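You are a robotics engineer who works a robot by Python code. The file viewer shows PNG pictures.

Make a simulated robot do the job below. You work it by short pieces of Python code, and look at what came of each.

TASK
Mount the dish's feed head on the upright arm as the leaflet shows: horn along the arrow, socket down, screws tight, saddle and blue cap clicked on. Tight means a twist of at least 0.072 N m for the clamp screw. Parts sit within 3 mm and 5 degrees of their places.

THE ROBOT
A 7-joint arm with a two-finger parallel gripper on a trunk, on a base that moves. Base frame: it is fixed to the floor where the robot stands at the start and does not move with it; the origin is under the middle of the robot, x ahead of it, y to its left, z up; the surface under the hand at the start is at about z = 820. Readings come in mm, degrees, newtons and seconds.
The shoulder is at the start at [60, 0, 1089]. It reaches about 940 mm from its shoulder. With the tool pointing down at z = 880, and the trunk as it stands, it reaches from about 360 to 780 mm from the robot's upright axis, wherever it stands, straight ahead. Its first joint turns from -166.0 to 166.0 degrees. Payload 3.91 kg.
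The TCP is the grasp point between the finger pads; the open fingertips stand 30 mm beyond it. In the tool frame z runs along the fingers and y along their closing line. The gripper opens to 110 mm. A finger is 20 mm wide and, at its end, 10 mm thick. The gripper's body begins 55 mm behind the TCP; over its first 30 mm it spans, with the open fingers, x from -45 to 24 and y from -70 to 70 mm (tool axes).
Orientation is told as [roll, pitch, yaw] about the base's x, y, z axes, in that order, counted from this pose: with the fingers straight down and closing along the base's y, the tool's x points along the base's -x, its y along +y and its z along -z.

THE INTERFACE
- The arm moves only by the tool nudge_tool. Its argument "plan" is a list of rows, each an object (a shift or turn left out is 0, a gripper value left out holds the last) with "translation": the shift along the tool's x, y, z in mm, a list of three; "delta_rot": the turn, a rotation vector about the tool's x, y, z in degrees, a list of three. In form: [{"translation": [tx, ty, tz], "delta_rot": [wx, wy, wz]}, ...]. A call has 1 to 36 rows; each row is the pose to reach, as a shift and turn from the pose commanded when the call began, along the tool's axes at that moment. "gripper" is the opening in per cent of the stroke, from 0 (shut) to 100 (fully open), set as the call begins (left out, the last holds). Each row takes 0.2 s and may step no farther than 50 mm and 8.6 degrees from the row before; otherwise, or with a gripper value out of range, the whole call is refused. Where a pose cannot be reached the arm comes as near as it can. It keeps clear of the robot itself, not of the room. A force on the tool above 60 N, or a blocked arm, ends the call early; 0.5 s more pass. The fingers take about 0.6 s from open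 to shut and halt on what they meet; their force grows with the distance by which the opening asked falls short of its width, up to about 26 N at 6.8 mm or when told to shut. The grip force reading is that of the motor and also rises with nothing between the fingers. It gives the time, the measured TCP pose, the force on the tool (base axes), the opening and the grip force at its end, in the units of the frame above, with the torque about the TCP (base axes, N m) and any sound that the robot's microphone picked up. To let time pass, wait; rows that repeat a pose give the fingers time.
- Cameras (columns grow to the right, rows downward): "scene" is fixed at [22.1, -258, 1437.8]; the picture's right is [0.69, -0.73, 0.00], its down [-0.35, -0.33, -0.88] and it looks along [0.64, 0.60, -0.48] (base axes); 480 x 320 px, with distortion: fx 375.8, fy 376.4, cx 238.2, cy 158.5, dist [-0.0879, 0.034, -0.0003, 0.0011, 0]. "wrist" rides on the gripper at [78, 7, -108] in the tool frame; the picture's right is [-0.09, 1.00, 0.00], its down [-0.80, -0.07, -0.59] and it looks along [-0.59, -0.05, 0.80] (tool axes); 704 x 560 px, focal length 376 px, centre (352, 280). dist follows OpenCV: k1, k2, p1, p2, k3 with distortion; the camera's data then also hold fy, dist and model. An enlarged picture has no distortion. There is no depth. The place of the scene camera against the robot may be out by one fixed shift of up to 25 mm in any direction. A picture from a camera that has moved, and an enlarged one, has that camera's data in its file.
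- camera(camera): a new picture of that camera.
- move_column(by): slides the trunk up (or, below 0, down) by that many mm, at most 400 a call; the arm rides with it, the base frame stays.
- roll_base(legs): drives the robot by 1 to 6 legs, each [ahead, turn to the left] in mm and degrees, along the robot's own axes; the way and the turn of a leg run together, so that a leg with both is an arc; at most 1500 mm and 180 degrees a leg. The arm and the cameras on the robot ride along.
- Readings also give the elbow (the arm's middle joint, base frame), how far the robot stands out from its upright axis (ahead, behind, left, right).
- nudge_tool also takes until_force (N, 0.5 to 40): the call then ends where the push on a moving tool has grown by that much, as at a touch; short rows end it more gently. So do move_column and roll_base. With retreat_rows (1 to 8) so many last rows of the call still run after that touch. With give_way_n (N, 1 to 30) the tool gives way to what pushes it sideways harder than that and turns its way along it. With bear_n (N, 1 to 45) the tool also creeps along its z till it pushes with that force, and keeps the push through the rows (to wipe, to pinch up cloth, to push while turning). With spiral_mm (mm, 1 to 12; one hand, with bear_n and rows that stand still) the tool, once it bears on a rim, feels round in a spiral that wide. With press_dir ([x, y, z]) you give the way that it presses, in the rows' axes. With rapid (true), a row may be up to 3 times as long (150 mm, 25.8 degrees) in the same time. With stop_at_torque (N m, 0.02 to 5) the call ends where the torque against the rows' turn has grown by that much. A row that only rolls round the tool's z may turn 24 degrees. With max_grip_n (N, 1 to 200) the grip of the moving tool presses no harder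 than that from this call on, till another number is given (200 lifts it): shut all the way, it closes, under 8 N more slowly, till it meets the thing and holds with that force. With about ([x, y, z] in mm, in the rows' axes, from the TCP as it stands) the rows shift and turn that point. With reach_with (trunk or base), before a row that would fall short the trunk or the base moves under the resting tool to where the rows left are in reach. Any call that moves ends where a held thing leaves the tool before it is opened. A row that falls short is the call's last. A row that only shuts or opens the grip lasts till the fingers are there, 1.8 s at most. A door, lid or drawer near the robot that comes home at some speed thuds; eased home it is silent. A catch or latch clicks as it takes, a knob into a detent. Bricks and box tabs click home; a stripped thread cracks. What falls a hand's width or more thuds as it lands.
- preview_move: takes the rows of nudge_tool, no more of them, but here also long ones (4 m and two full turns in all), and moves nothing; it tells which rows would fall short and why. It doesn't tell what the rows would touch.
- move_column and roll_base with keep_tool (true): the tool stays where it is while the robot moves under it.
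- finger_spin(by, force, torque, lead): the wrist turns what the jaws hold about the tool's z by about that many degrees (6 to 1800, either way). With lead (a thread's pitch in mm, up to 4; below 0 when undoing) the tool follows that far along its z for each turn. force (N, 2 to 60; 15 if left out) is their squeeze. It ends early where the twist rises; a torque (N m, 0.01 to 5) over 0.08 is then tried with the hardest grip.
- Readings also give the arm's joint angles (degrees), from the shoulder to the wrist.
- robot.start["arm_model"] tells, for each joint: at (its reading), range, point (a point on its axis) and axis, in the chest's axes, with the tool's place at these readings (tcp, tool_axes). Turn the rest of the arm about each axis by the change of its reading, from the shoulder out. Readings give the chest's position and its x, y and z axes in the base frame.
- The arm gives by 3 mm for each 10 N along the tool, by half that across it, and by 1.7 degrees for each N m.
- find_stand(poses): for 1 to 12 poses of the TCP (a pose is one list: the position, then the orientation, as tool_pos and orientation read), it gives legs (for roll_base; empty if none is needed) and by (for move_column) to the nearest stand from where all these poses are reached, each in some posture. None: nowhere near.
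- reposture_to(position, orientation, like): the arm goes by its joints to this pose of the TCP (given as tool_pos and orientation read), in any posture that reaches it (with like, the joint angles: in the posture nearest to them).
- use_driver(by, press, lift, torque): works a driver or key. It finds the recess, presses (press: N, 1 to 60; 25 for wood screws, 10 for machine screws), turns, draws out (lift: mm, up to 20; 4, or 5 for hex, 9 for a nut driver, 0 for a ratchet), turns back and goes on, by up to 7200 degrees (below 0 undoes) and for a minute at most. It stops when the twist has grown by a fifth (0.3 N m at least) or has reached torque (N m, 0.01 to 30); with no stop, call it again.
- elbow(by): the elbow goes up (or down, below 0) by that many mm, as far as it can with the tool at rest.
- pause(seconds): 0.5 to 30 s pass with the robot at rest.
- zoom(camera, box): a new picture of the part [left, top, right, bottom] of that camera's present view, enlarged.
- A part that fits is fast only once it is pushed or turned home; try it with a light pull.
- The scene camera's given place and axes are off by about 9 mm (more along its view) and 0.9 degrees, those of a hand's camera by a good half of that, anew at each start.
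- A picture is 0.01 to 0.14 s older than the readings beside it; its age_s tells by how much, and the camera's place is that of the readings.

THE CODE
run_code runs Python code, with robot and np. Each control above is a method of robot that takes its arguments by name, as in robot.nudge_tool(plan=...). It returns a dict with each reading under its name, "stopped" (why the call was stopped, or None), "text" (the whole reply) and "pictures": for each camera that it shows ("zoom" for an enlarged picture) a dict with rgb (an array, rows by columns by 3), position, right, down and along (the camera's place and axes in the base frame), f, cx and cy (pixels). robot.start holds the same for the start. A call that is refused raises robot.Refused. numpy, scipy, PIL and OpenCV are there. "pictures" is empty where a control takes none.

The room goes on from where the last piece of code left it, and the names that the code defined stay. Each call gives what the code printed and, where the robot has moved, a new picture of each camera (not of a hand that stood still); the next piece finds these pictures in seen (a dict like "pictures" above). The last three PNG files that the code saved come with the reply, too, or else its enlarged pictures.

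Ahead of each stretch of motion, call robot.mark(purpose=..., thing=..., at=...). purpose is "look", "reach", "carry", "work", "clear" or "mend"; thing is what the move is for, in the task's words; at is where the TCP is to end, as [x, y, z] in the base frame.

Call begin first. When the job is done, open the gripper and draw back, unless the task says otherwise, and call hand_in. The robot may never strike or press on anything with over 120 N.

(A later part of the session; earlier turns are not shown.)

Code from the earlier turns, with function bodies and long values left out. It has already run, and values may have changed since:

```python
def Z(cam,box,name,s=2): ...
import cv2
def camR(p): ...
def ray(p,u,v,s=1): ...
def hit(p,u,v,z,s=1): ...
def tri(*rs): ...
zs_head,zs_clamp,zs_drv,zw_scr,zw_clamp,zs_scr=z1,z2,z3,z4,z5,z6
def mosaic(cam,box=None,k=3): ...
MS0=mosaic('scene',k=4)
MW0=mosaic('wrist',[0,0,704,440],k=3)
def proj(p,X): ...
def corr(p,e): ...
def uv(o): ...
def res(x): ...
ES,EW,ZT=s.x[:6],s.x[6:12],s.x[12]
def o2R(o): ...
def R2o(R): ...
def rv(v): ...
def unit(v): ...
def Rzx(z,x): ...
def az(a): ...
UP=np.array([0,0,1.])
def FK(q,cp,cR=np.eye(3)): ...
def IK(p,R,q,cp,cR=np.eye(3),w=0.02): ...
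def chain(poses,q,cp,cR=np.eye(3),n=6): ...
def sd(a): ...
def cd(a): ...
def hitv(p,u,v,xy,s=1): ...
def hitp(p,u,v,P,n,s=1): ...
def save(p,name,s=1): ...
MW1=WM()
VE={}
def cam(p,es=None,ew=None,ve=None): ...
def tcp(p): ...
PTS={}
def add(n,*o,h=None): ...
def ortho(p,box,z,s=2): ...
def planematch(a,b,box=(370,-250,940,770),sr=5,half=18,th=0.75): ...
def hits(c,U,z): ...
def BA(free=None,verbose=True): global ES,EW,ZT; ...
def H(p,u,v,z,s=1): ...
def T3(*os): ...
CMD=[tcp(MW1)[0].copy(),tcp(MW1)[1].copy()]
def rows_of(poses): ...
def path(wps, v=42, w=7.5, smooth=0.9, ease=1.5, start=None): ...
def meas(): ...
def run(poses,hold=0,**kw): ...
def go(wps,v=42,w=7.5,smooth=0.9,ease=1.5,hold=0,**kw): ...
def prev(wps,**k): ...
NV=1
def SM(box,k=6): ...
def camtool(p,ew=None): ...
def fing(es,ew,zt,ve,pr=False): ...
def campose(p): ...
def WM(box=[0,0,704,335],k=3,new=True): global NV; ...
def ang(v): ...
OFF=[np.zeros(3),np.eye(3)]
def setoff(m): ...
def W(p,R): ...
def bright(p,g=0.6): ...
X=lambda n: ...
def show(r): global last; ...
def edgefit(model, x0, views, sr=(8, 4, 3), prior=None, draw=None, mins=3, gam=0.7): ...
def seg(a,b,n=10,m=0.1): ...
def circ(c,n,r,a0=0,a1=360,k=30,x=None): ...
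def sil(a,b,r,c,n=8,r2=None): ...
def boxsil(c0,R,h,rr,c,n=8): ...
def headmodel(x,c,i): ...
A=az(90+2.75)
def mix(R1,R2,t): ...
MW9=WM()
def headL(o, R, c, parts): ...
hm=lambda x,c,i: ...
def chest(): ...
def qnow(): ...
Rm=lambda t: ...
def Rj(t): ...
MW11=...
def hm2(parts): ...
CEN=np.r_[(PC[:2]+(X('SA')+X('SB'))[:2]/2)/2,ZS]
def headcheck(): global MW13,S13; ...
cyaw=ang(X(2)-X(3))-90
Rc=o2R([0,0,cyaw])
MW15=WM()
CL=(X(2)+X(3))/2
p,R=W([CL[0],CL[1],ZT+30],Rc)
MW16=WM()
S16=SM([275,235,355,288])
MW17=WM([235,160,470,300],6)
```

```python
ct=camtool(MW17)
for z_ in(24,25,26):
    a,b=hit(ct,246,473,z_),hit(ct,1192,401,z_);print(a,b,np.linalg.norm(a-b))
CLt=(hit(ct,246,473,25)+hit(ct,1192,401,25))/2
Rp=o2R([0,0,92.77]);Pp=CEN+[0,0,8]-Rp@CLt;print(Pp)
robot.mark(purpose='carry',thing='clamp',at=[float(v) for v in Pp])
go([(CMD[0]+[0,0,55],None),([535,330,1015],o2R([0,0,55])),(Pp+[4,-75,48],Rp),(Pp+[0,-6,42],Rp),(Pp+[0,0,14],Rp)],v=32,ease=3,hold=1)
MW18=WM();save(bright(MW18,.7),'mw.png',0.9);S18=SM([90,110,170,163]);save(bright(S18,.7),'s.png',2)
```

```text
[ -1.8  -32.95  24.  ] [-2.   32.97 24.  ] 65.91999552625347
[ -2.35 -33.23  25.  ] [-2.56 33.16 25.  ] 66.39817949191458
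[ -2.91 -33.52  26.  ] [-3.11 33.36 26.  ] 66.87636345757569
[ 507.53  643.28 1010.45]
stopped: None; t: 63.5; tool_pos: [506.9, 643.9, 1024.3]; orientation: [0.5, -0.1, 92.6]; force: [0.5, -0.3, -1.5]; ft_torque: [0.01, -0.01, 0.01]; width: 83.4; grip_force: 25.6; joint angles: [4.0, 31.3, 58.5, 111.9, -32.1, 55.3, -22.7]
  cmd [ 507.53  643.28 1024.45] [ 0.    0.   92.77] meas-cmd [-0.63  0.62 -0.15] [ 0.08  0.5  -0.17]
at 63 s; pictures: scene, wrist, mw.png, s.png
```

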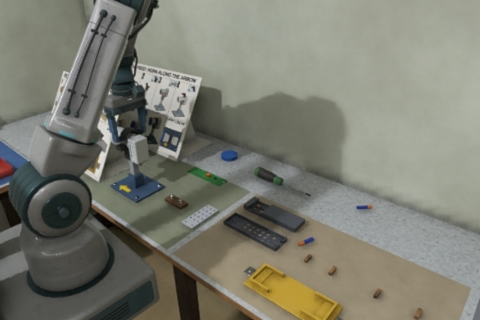

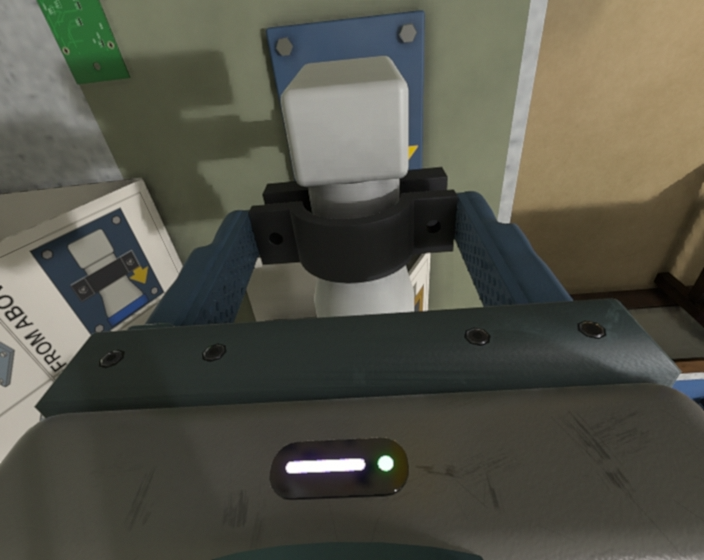

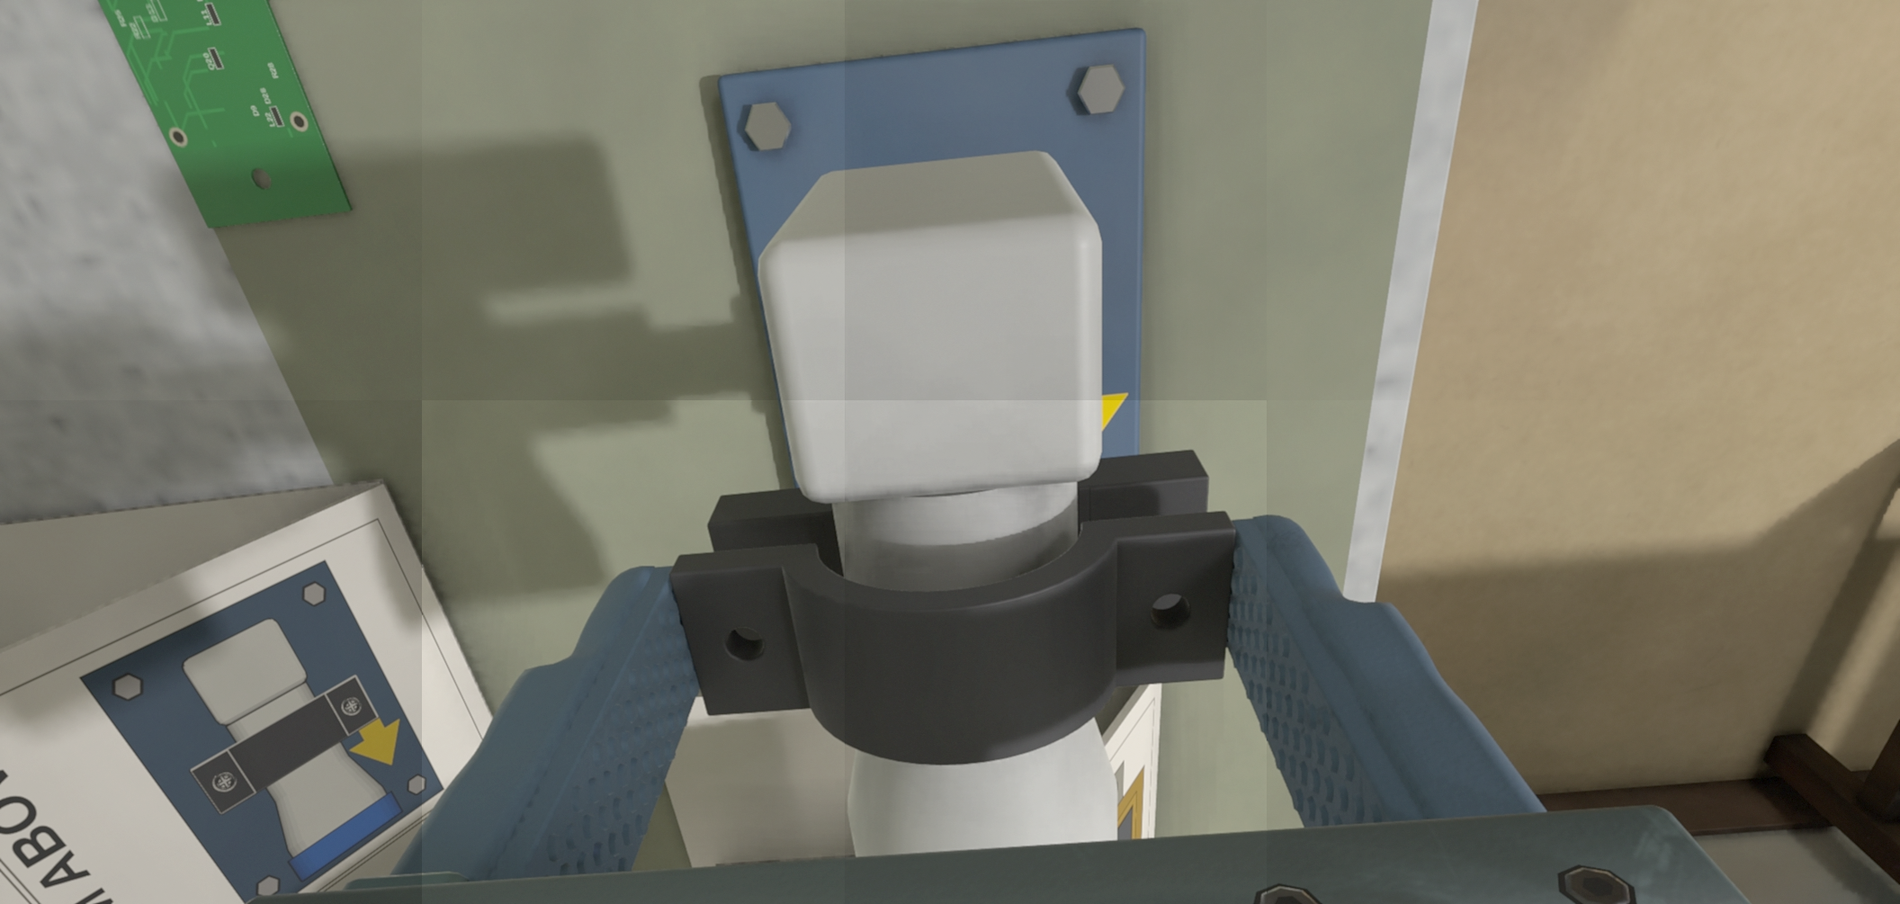

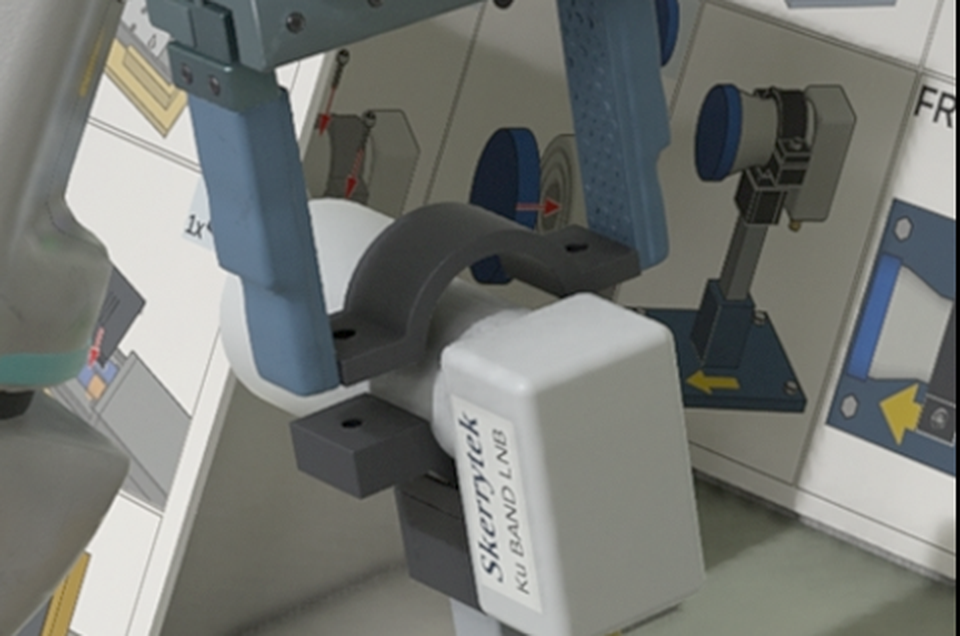

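```python
add(11,(MW18,767.5,126,.9));add(10,(MW18,1101,89,.9));add('pc1',(MW18,299,122,.9));add('pc2',(MW18,178,137,.9));add('SC1',(MW18,1209,476,.9));add('SC2',(MW18,708,524,.9))
add('k18a',(MW18,1171,611,.9),(S18,343,334,2));add('k18b',(MW18,744.5,644.5,.9),(S18,576,247,2))
BA(free=[NV],verbose=False);print(planematch(MS0,MW18),planematch(MW1,MW18),planematch(MW11,MW18));BA(verbose=False);print(ES,EW,ZT,VE[NV])
for n in('SA','SB','SC1','SC2','k18a','k18b'):print(n,X(n),PTS[n]['r'])
p,R=tcp(MW18);print(p,R2o(R));ct=camtool(MW17);CLt=(hit(ct,246,473,24.5)+hit(ct,1192,401,24.5))/2
CEN=(X('SA')+X('SB'))/2
print('by grasp',p+R@CLt-CEN,'tri',(X('k18a')+X('k18b'))/2-CEN)
ct=camtool(MW18)
cs=[hit(ct,1209,476,(p[2]-CEN[2]),.9),hit(ct,708,524,(p[2]-CEN[2]),.9)];cc=[hit(ct,1234,531,24.5,.9),hit(ct,671,574,24.5,.9)]
print(cs,cc,R@(np.mean(cc,0)-np.mean(cs,0)))
x=edgefit(hm2(['bh','bn']),np.r_[CEN+[0,0,1],0,0,0],[S18,MW18],sr=(10,5,3),prior=[3,3,3,3,3,3],draw='z1.png');print(x[:3]-CEN)
# leaflet top view: bolts at +-58, +-43
Hh=cv2.getPerspectiveTransform(np.float32([[314,594],[128,686.5],[268,886.5],[416.5,784]])/.9,np.float32([[-58,43],[-58,-43],[58,-43],[58,43]])*7+np.float32([525,420]))
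save(cv2.warpPerspective(MW18['rgb'],Hh,(1050,840),flags=cv2.INTER_CUBIC),'z2.png')
```

```text
5 6 0
[ -8.23  -0.02 -14.32   0.41  -0.     0.93] [-0.19  6.02 -3.42  0.13 -0.2   0.02] 819.4934270507714 [ 1.18 -0.41 -0.2   0.    0.1  -0.01]
SA [473.54 644.11 978.08] [0.4, 0.2, 0.3]
SB [540.05 647.41 977.95] [0.3, 0.6]
SC1 [465.57 630.94 978.05] [1.3, 0.7, 0.8, 0.6]
SC2 [549.3  635.3  977.97] [0.6, 0.9, 0.6]
k18a [ 475.12  642.96 1001.3 ] [0.0, 0.0]
k18b [ 541.18  646.1  1000.49] [0.1, 0.1]
[ 508.39  642.93 1024.67] [ 0.5  -0.03 92.59]
by grasp [ 1.3  -0.69 22.16] tri [ 1.36 -1.23 22.88]
[array([10.12, 42.68, 46.66]), array([  9.22, -40.89,  46.66])] [array([10.4 , 41.84, 24.5 ]), array([ 10.96, -41.73,  24.5 ])] [ 1.08 -0.97 22.15]
fit [506.89 645.96 979.09  -0.26   0.58  -0.3 ] median px 0.29 n [52, 51]
[0.1  0.2  1.07]
at 63 s; pictures: z1.png, z2.png
```

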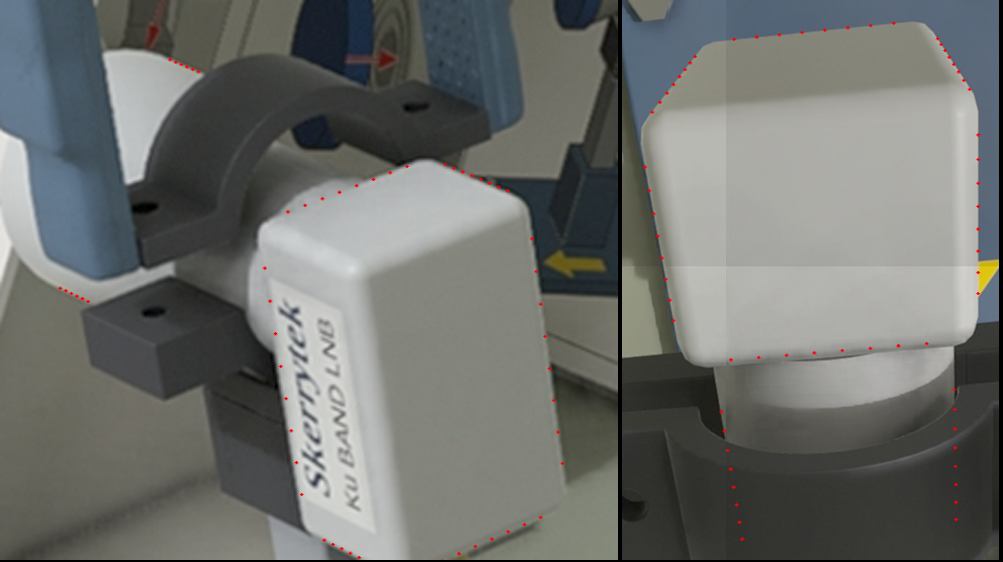

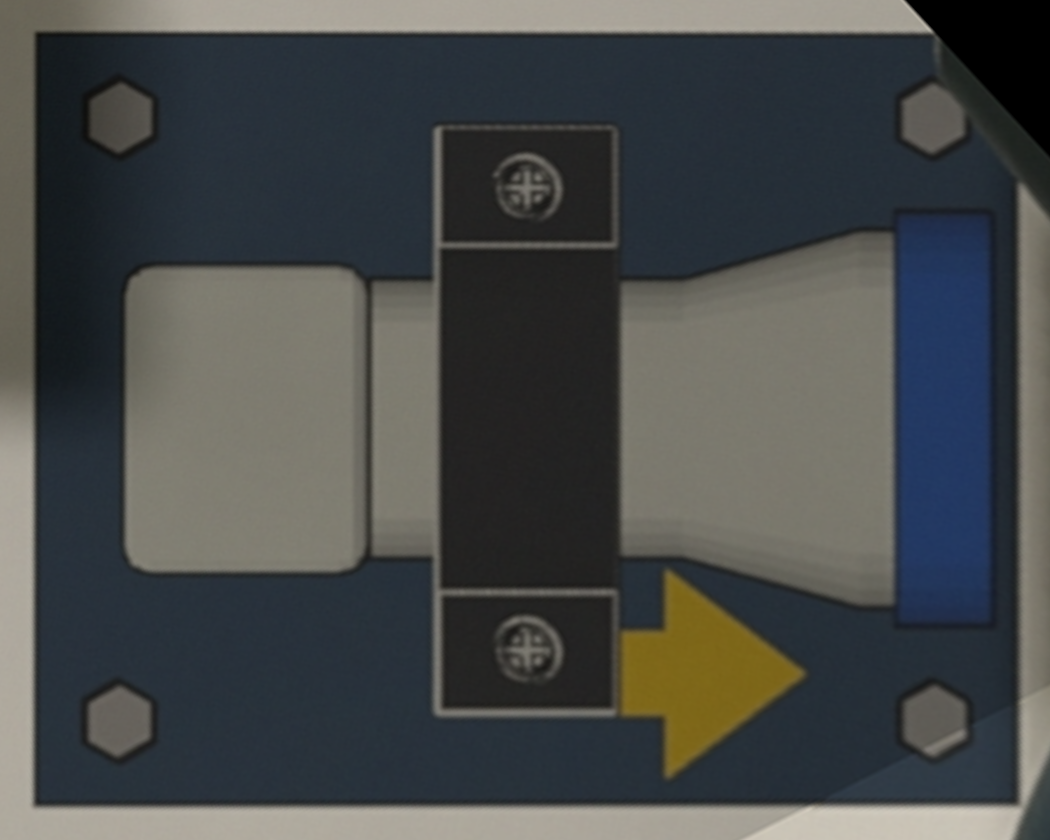

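```python
Rv=rv([0,-0.5,0.1])@CMD[1];c=CMD[0]+[-1.4,0.95,0]
go([(c+[0,0,-5],Rv),(c+[0,0,-12.5],Rv)],v=4,smooth=0.3,hold=1)
MW19=WM();MW19z=WM([235,160,470,300],6,new=False);save(bright(MW19z,.55),'mw.png',1);S19=SM([100,120,160,160]);save(bright(S19,.6),'s.png',3)
```

```text
stopped: None; t: 64.7; tool_pos: [504.2, 644.8, 1013.9]; orientation: [-0.4, 0.2, 92.6]; force: [0.9, -1.0, -0.2]; ft_torque: [-0.01, 0.0, 0.05]; width: 83.4; grip_force: 26.0; joint angles: [2.5, 31.6, 57.1, 113.3, -33.8, 53.3, -20.9]
  cmd [ 506.13  644.23 1011.95] [-0.5   0.02 92.87] meas-cmd [-1.93  0.57  1.95] [-0.18  0.09 -0.27]
at 65 s; pictures: scene, wrist, mw.png, s.png
```

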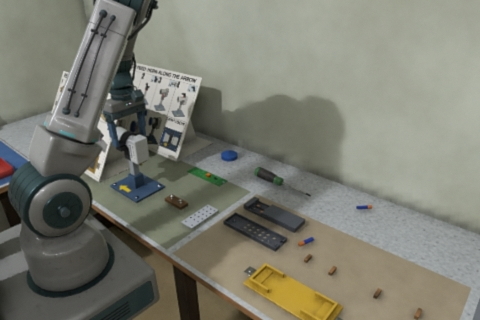

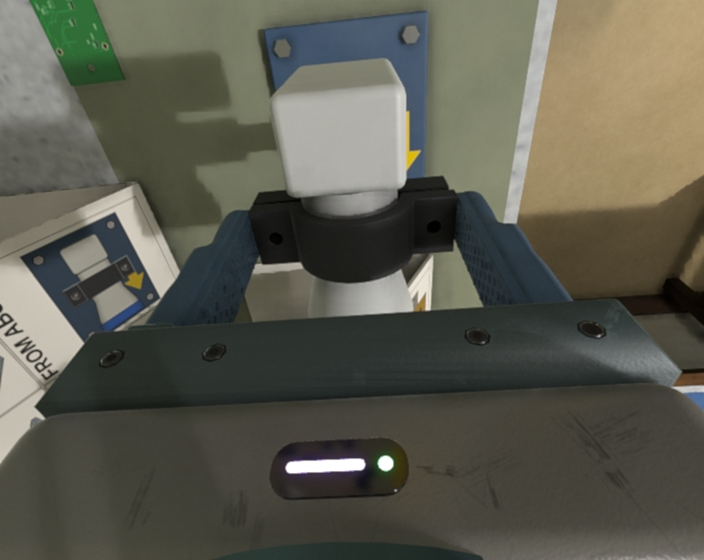

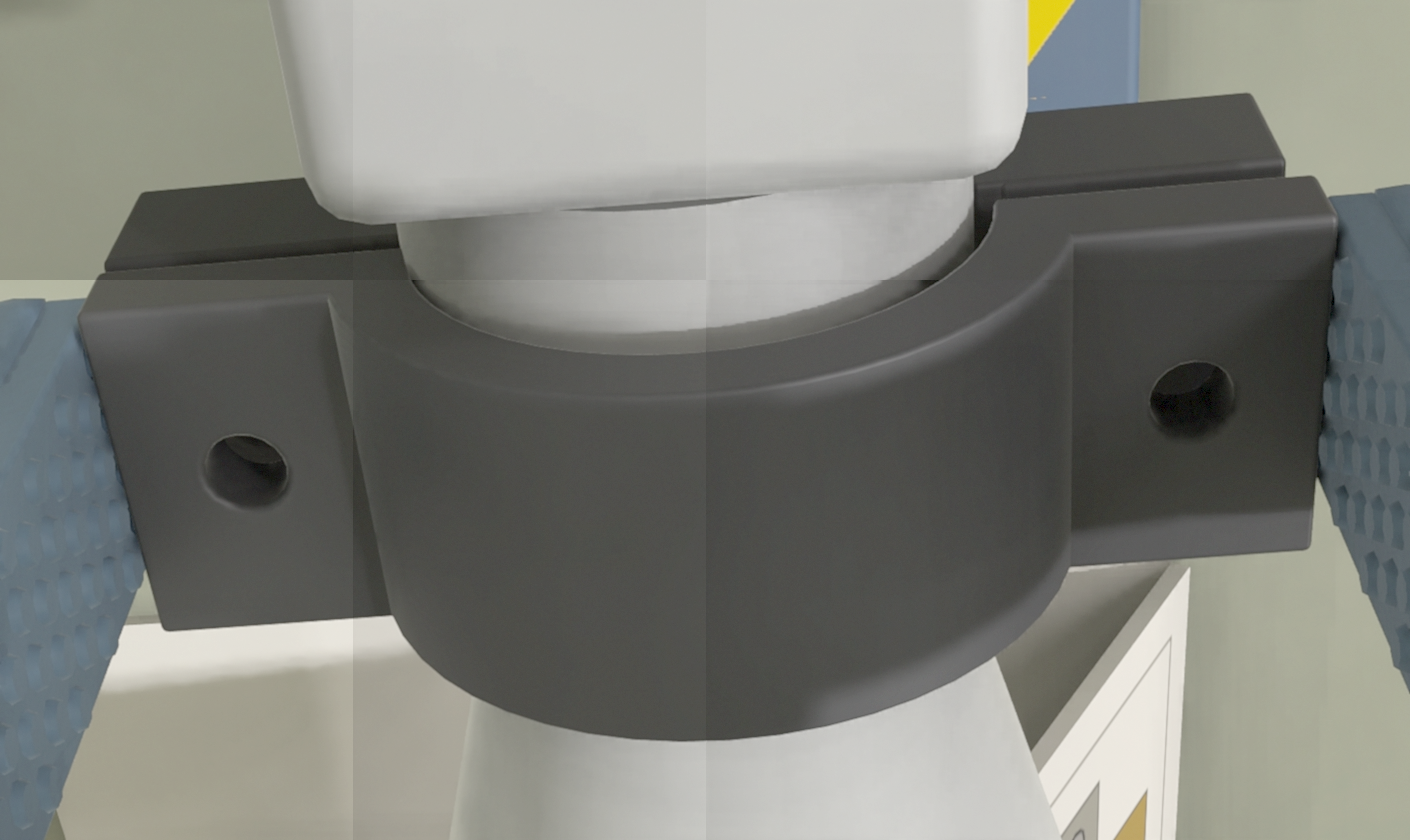

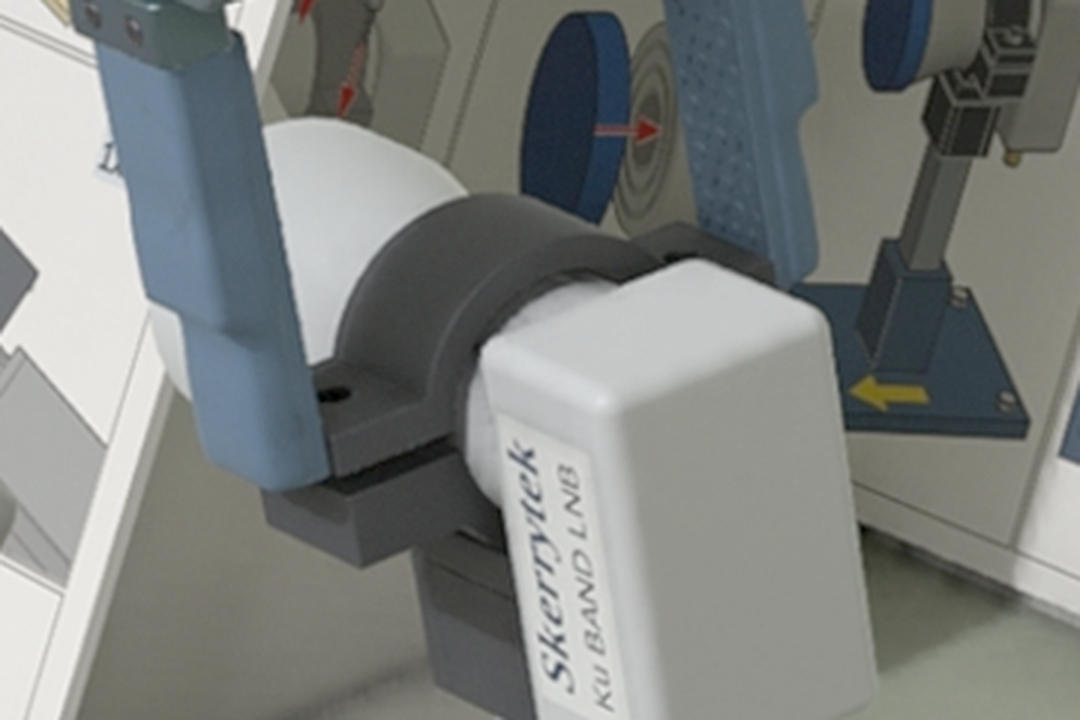

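```python
def blob(p,u,v,r=14,dark=False):
    u0,v0=int(round(u)),int(round(v));g=p['rgb'][v0-r:v0+r+1,u0-r:u0+r+1,0].astype(float);g=cv2.GaussianBlur(g,(0,0),1)
    if dark: g=-g
    cval=np.median(g[r-3:r+4,r-3:r+4]);b=np.median(np.r_[g[0],g[-1],g[:,0],g[:,-1]]);m=(g>(cval+b)/2).astype(np.uint8)
    n,lab,st,ce=cv2.connectedComponentsWithStats(m);k=lab[r,r];return (u0-r+ce[k][0],v0-r+ce[k][1]) if k else None
def addbolts(p,names,r=45):
    for n in names:
        u=proj(cam(p),X(n));b=blob(p,*u,r=r)
        if b is not None: add(n,(p,*b))
addbolts(MW19,[10,11]);add('SC1',(MW19z,1285,160));add('SC2',(MW19z,104,268))
add('k19a',(MW19z,1192,401),(S19,334,394,3));add('k19c',(MW19z,1337,216),(S19,331,433,3));add('k19d',(MW19z,79,317),(S19,772,260,3))
BA(free=[NV],verbose=False);print(planematch(MW18,MW19));BA(free=[NV],verbose=False)
for n in(10,11,'SA','SC1','SC2','k19a','k19c','k19d'):print(n,X(n),PTS[n]['r'])
p,R=tcp(MW19);print(p,R2o(R));ct=camtool(MW19z)
def pair(ct,a,b,L_,n=UP):
    z=0
    for _ in range(8):
        P,Q=hitp(ct,*a,[0,0,z],n),hitp(ct,*b,[0,0,z],n);z=ct['position'][2]+(z-ct['position'][2])*L_/np.linalg.norm(P-Q)
    return (P+Q)/2,ang(P-Q)
n_=-R.T@UP
s1=pair(ct,(1285,160),(104,268),83.7,n_);s2=pair(ct,(1251,93),(142,193),83.7,n_);k1=pair(ct,(1337,216),(79,317),83.7,n_);k2=pair(ct,(1315,176),(101,273),83.7,n_);print(s1,s2,k1,k2)
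print('by grasp',p+R@CLt-CEN,R@(k1[0]-s1[0]))
```

```text
19
10 [466.64 585.85 830.44] [0.5, 0.4, 0.2, 1.1, 0.8, 1.2]
11 [552.62 589.95 830.43] [0.6, 0.3, 0.7, 0.5, 0.7, 0.8]
SA [473.54 644.11 978.08] [0.4, 0.2, 0.3]
SC1 [465.52 630.93 978.07] [1.4, 0.6, 0.7, 0.7, 0.5]
SC2 [549.25 635.44 978.06] [0.7, 1.2, 0.4, 0.8]
k19a [472.72 643.21 989.58] [0.2, 0.4]
k19c [464.47 629.89 989.99] [0.1, 0.2]
k19d [548.   634.02 989.41] [0.0, 0.0]
[ 505.53  643.12 1013.38] [-0.41  0.12 92.61]
(array([10.  , -1.03, 34.91]), 89.36539520813187) (array([10.  , -0.89, 47.83]), 89.5679964177946) (array([11.04,  0.04, 23.91]), 89.95065874756843) (array([11.02,  0.07, 30.65]), 90.04433871326688)
by grasp [-1.17 -0.55 10.86] [-1.11 -1.07 10.99]
at 65 s; pictures: none, as the robot has not moved
```

```python
Rv=rv([-0.1,0.3,0.3])@CMD[1];c=CMD[0]+[1.2,1.05,0]
run([(c+[0,0,-0.5],Rv),(c+[0,0,-1.7],Rv),(c+[0,0,-2.8],Rv)],hold=2)
MW20z=WM([235,160,470,300],6);save(bright(MW20z,.55),'mw.png',1);S20=SM([100,120,160,160]);save(bright(S20,.6),'s.png',3)
```

```text
stopped: None; t: 65.8; tool_pos: [505.6, 644.3, 1012.2]; orientation: [0.0, 0.5, 93.0]; force: [0.5, -1.1, 2.4]; mean force: [0.99, -0.04, 2.3]; ft_torque: [0.01, -0.02, -0.01]; width: 83.4; grip_force: 26.1; joint angles: [2.0, 32.3, 56.7, 112.9, -34.1, 53.6, -21.2]
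  cmd [ 507.33  645.28 1009.15] [-0.19  0.11 93.17] meas-cmd [-1.73 -0.98  3.05] [-0.4   0.17 -0.17]
at 66 s; pictures: scene, wrist, mw.png, s.png
```

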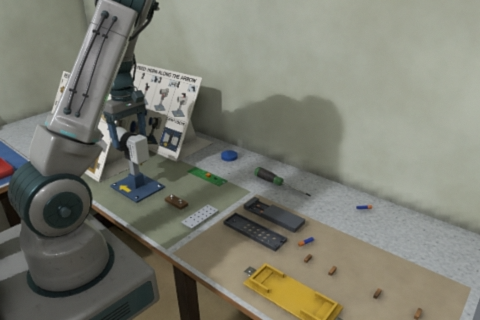

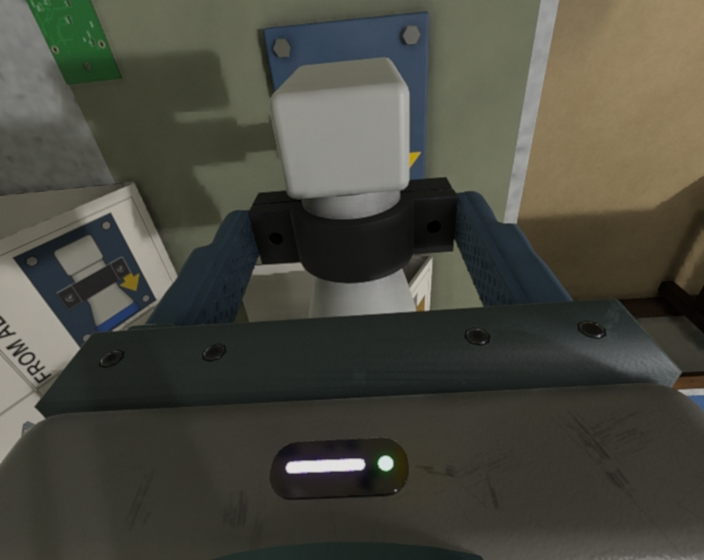

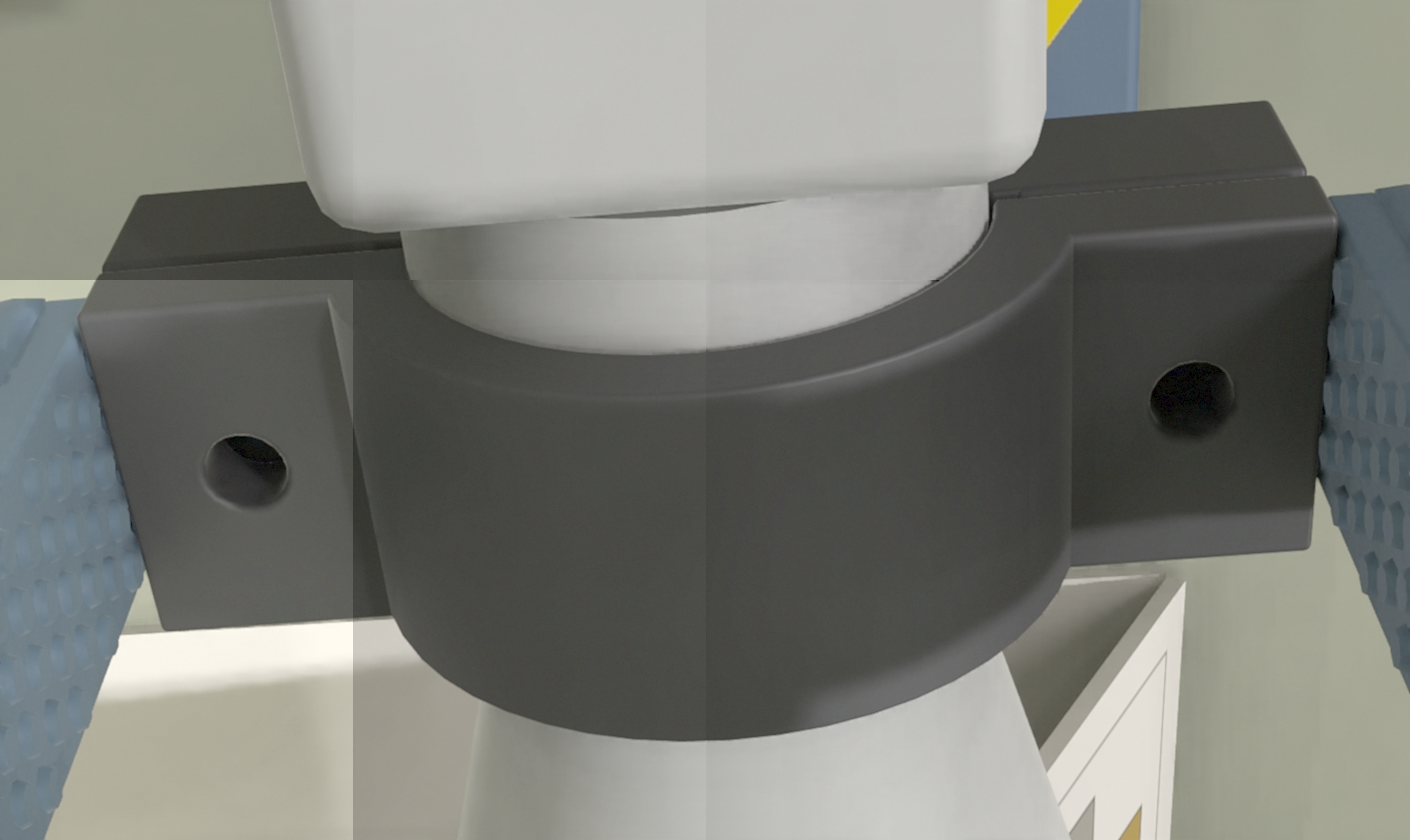

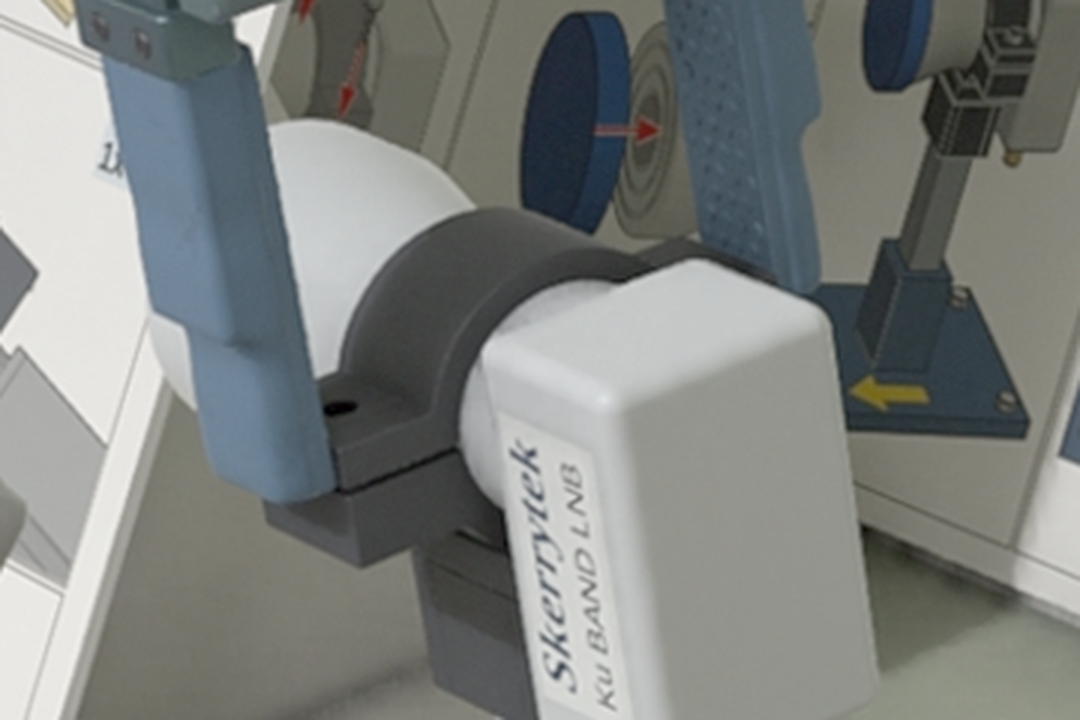

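```python
RA=rv([0,0,2.78])
ct=camtool(MW20z);p,R=tcp(MW20z);n_=-R.T@UP
print(pair(ct,(1306,170),(101,272),83.7,n_),pair(ct,(1269,100),(138,196),83.7,n_))
def earL(o,R,w,h,top=True,bot=True,n=8,inner=(27,27)):
    L_=[];T=lambda *v:o+R@np.array(v,float)
    for s,i0 in zip((-1,1),inner):
        if bot: L_.append(seg(T(s*i0,-13,-h),T(s*w,-13,-h),n))
        L_.append(seg(T(s*w,-13,-h),T(s*w,-13,0),5,.15))
        if top: L_.append(seg(T(s*i0,13,0),T(s*w,13,0),n))
    return L_
def clampL(o,R,c,i,wrist=True):
    T=lambda *v:o+R@np.array(v,float)
    if wrist: return earL(o,R,42,6)+[circ(T(0,-13,-7),R[:,1],20.2,-60,60,14,R[:,2]),circ(T(0,13,-7),R[:,1],26,-60,60,14,R[:,2])]
    return [circ(T(-33,0,0),R[:,2],2.8,k=12),circ(T(0,13,-7),R[:,1],26,-70,10,12,R[:,2]),circ(T(0,-13,-7),R[:,1],20.2,-75,10,12,R[:,2]),seg(T(-42,-13,-6),T(-22,-13,-6))]
V=dict(MW20z);V['c']=cam(MW20z)
xs=edgefit(lambda x,c,i:earL(x[:3],rv([0,x[3],x[4]])@RA,42,13,top=False,inner=(28,28)),np.r_[p+R@[10.6,0,32.7]+13*A,0,0],[V],sr=(12,6,3),prior=[2,2,2,.2,1],draw='z1.png')
xc=edgefit(lambda x,c,i:clampL(x[:3],rv([0,x[3],x[4]])@RA,c,i),np.r_[p+R@CLt,0,0],[V],sr=(12,6,3),prior=[2,2,2,.2,1],draw='z2.png')
print('wrist: clamp-saddle',RA.T@(xc[:3]-xs[:3]),xc[3:]-xs[3:])
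for zz in(7.5,8,8.5): print(zz,RA.T@(H(S20,339,408,CEN[2]+zz,3)-H(S18,351,423,CEN[2],2)))
```

```text
(array([10.78, -0.21, 31.84]), 89.9303958067809) (array([10.86, -0.18, 44.63]), 90.02597778626676)
fit [505.78 648.67 977.54  -0.01   0.19] median px 0.0 n [26]
fit [505.73 648.54 984.78   0.16   0.49] median px 0.68 n [52]
wrist: clamp-saddle [-0.05 -0.12  7.24] [0.17 0.31]
7.5 [0.84 1.22 7.5 ]
8 [0.29 0.26 8.  ]
8.5 [-0.27 -0.7   8.5 ]
at 66 s; pictures: z1.png, z2.png
```

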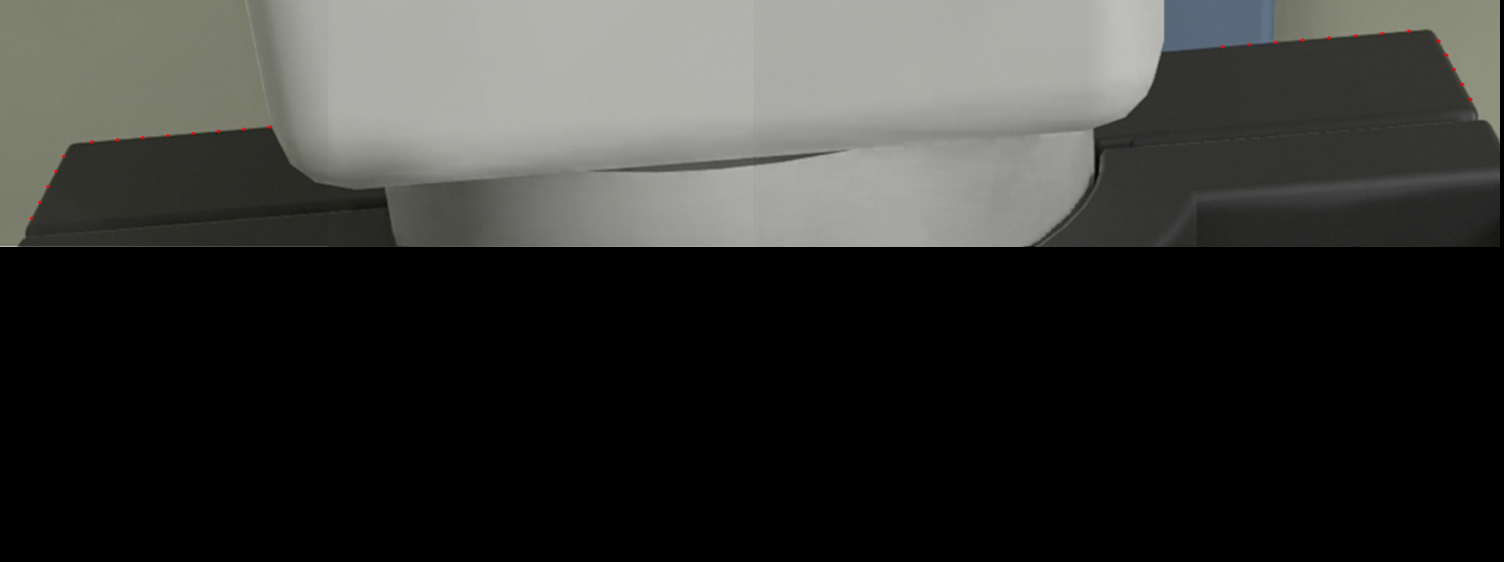

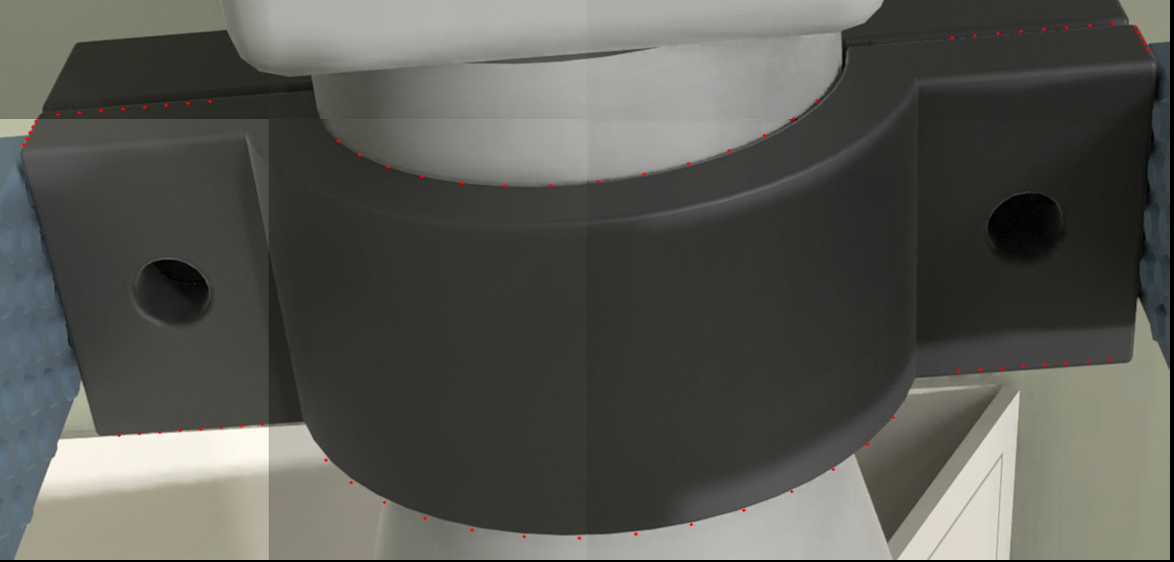

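```python
robot.mark(purpose='clear',thing='clamp',at=[506,600,1055])
c0=CMD[0].copy()
P=[(c0+[0.3,0,0.5],CMD[1])]*3+path([(c0+[0,0,42],None),(c0+[2,-25,50],None)],v=25,ease=1)
run(P,gripper=86)
OFF[0]=np.array([-1,0,1.]);OFF[1]=np.eye(3)
Rs_=o2R([0,0,70]);s1=X(6).copy();print(s1,X(7))
Pg=s1+[0,0,25]-4*Rs_[:,0]
robot.mark(purpose='reach',thing='first clamp screw',at=[float(v) for v in Pg])
go([W(Pg+[-3,5,165],Rs_),W(Pg+[0,0,22],Rs_)],gripper=24,ease=2,hold=1)
MW21=WM();save(bright(MW21,.8),'mw.png',0.6);MW21z=WM([293,140,410,280],6,new=False);save(bright(MW21z,.8),'z1.png',1);S21=SM([100,120,160,160]);save(bright(S21,.6),'s.png',3)
```

```text
stopped: None; t: 67.8; tool_pos: [507.7, 620.5, 1057.3]; orientation: [-0.1, 0.5, 93.0]; force: [0.3, 0.1, 0.5]; ft_torque: [-0.02, 0.01, 0.01]; width: 94.6; grip_force: 0.0; joint angles: [10.7, 27.1, 63.1, 112.4, -28.8, 58.3, -27.6]
  cmd [ 509.33  620.28 1059.15] [-0.19  0.11 93.17] meas-cmd [-1.63  0.22 -1.85] [-0.4   0.07 -0.17]
[533.68 505.34 838.54] [535.41 469.47 838.46]
stopped: None; t: 70.2; tool_pos: [532.8, 506.4, 885.6]; orientation: [0.2, 0.1, 70.1]; force: [-0.8, -0.1, -0.2]; ft_torque: [0.0, -0.01, -0.03]; width: 26.0; grip_force: 0.1; joint angles: [8.3, 37.0, 38.5, 126.3, -45.4, 31.6, -5.4]
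  cmd [536.05 509.1  884.54] [ 0.  0. 70.] meas-cmd [-3.25 -2.7   1.06] [-0.03  0.22  0.1 ]
at 70 s; pictures: scene, wrist, mw.png, z1.png, s.png
```

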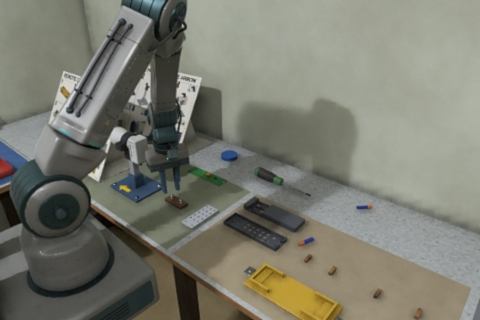

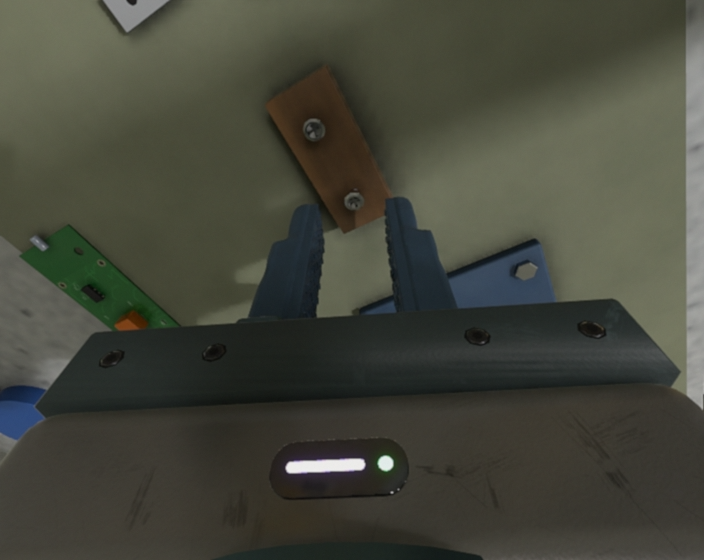

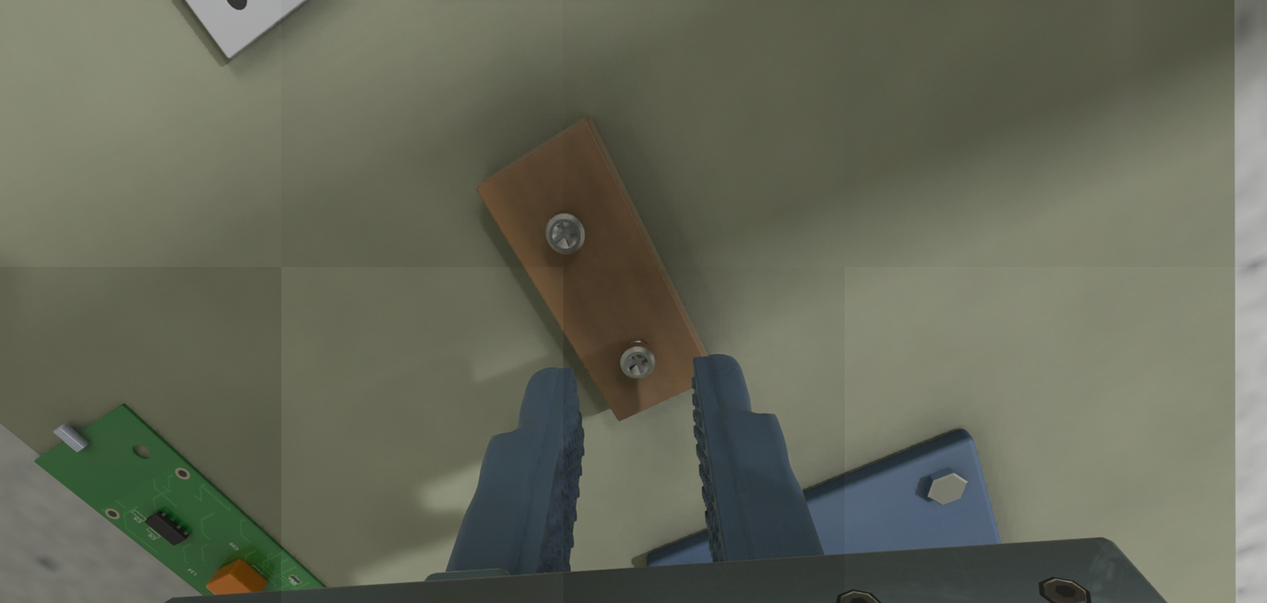

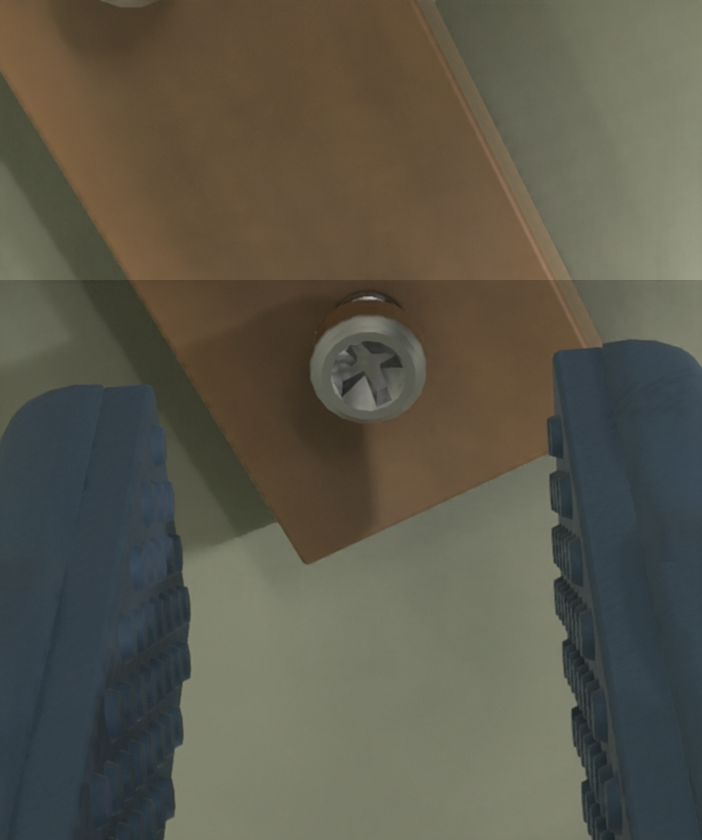

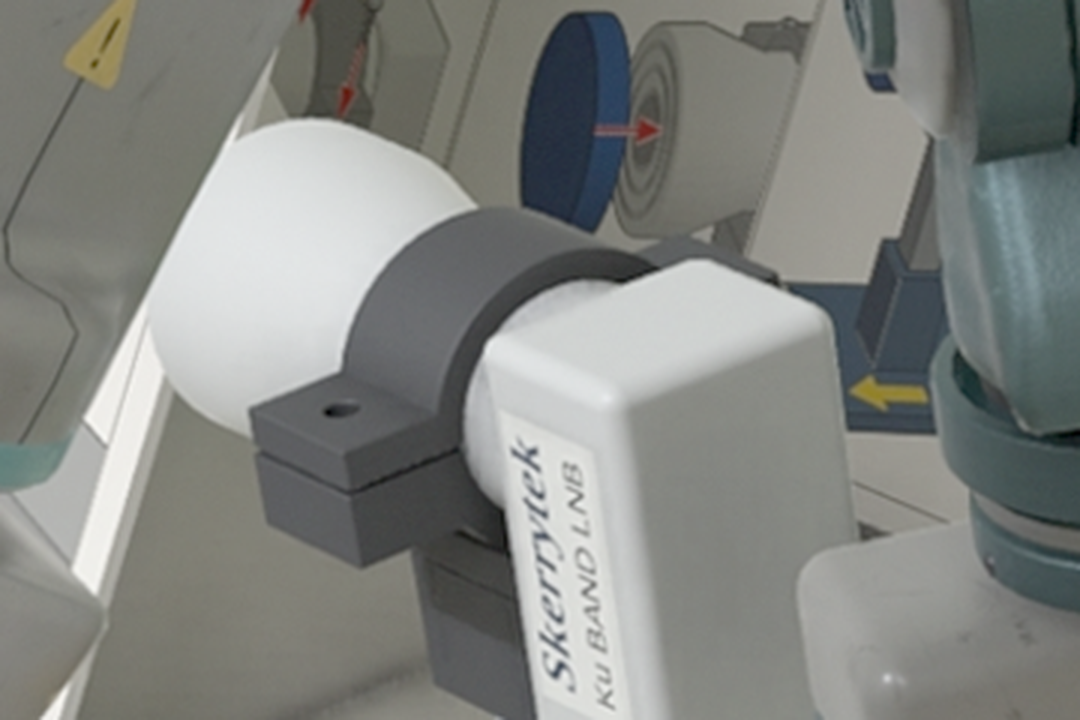

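```python
add(6,(MW21z,368,372));add(7,(MW21,565.5,235,.6));add(10,(MW21,947,487.5,.6));add('pc3',(MW21,182.5,473.5,.6));add('pc4',(MW21,112,514,.6));add(9,(MW21,585,119,.6))
BA(free=[NV]);setoff(MW21);print(X(6),PTS[6]['r'],X(9))
s1=H(MW21z,368,372,X(6)[2]);print(s1,np.linalg.norm(H(MW21z,310,371,X(6)[2]-1)-H(MW21z,426,367,X(6)[2]-1)))
Pg=s1+[0,0,24.5]-4*Rs_[:,0]
go([W(Pg,Rs_)],v=8,hold=1)
MW22=WM();MW22z=WM([293,170,410,263],6,new=False);save(bright(MW22z,.8),'z1.png',1);S22=SM([152,180,206,216]);save(bright(S22,.8),'s.png',3)
print(planematch(MW21,MW22,half=12));addbolts(MW22,[10]) if 0 else None
```

```text
ES [ -8.23  -0.02 -14.32   0.41  -0.     0.93] EW [-0.19  6.02 -3.42  0.13 -0.2   0.02] ZT 819.49
{20: array([ 0.29, -0.34, -1.01, -0.01,  0.  ,  0.01])}
offset [-1.43 -2.71  1.56] [-0.02  0.12  0.1 ]
[533.66 505.35 838.57] [1.3, 0.2, 0.6, 0.4, 0.2] [521.24 451.48 830.3 ]
[533.62 505.39 838.57] 9.013850758531468
stopped: None; t: 71.6; tool_pos: [533.4, 508.5, 863.5]; orientation: [0.2, 0.1, 69.7]; force: [-0.5, -0.2, 0.2]; ft_torque: [0.01, 0.0, 0.02]; width: 26.0; grip_force: 0.0; joint angles: [5.0, 39.4, 34.8, 126.1, -48.5, 28.9, -2.0]
  cmd [536.42 511.86 861.51] [-0.11 -0.06 69.9 ] meas-cmd [-3.02 -3.36  1.99] [-0.05  0.34 -0.2 ]
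31
at 72 s; pictures: scene, wrist, z1.png, s.png
```

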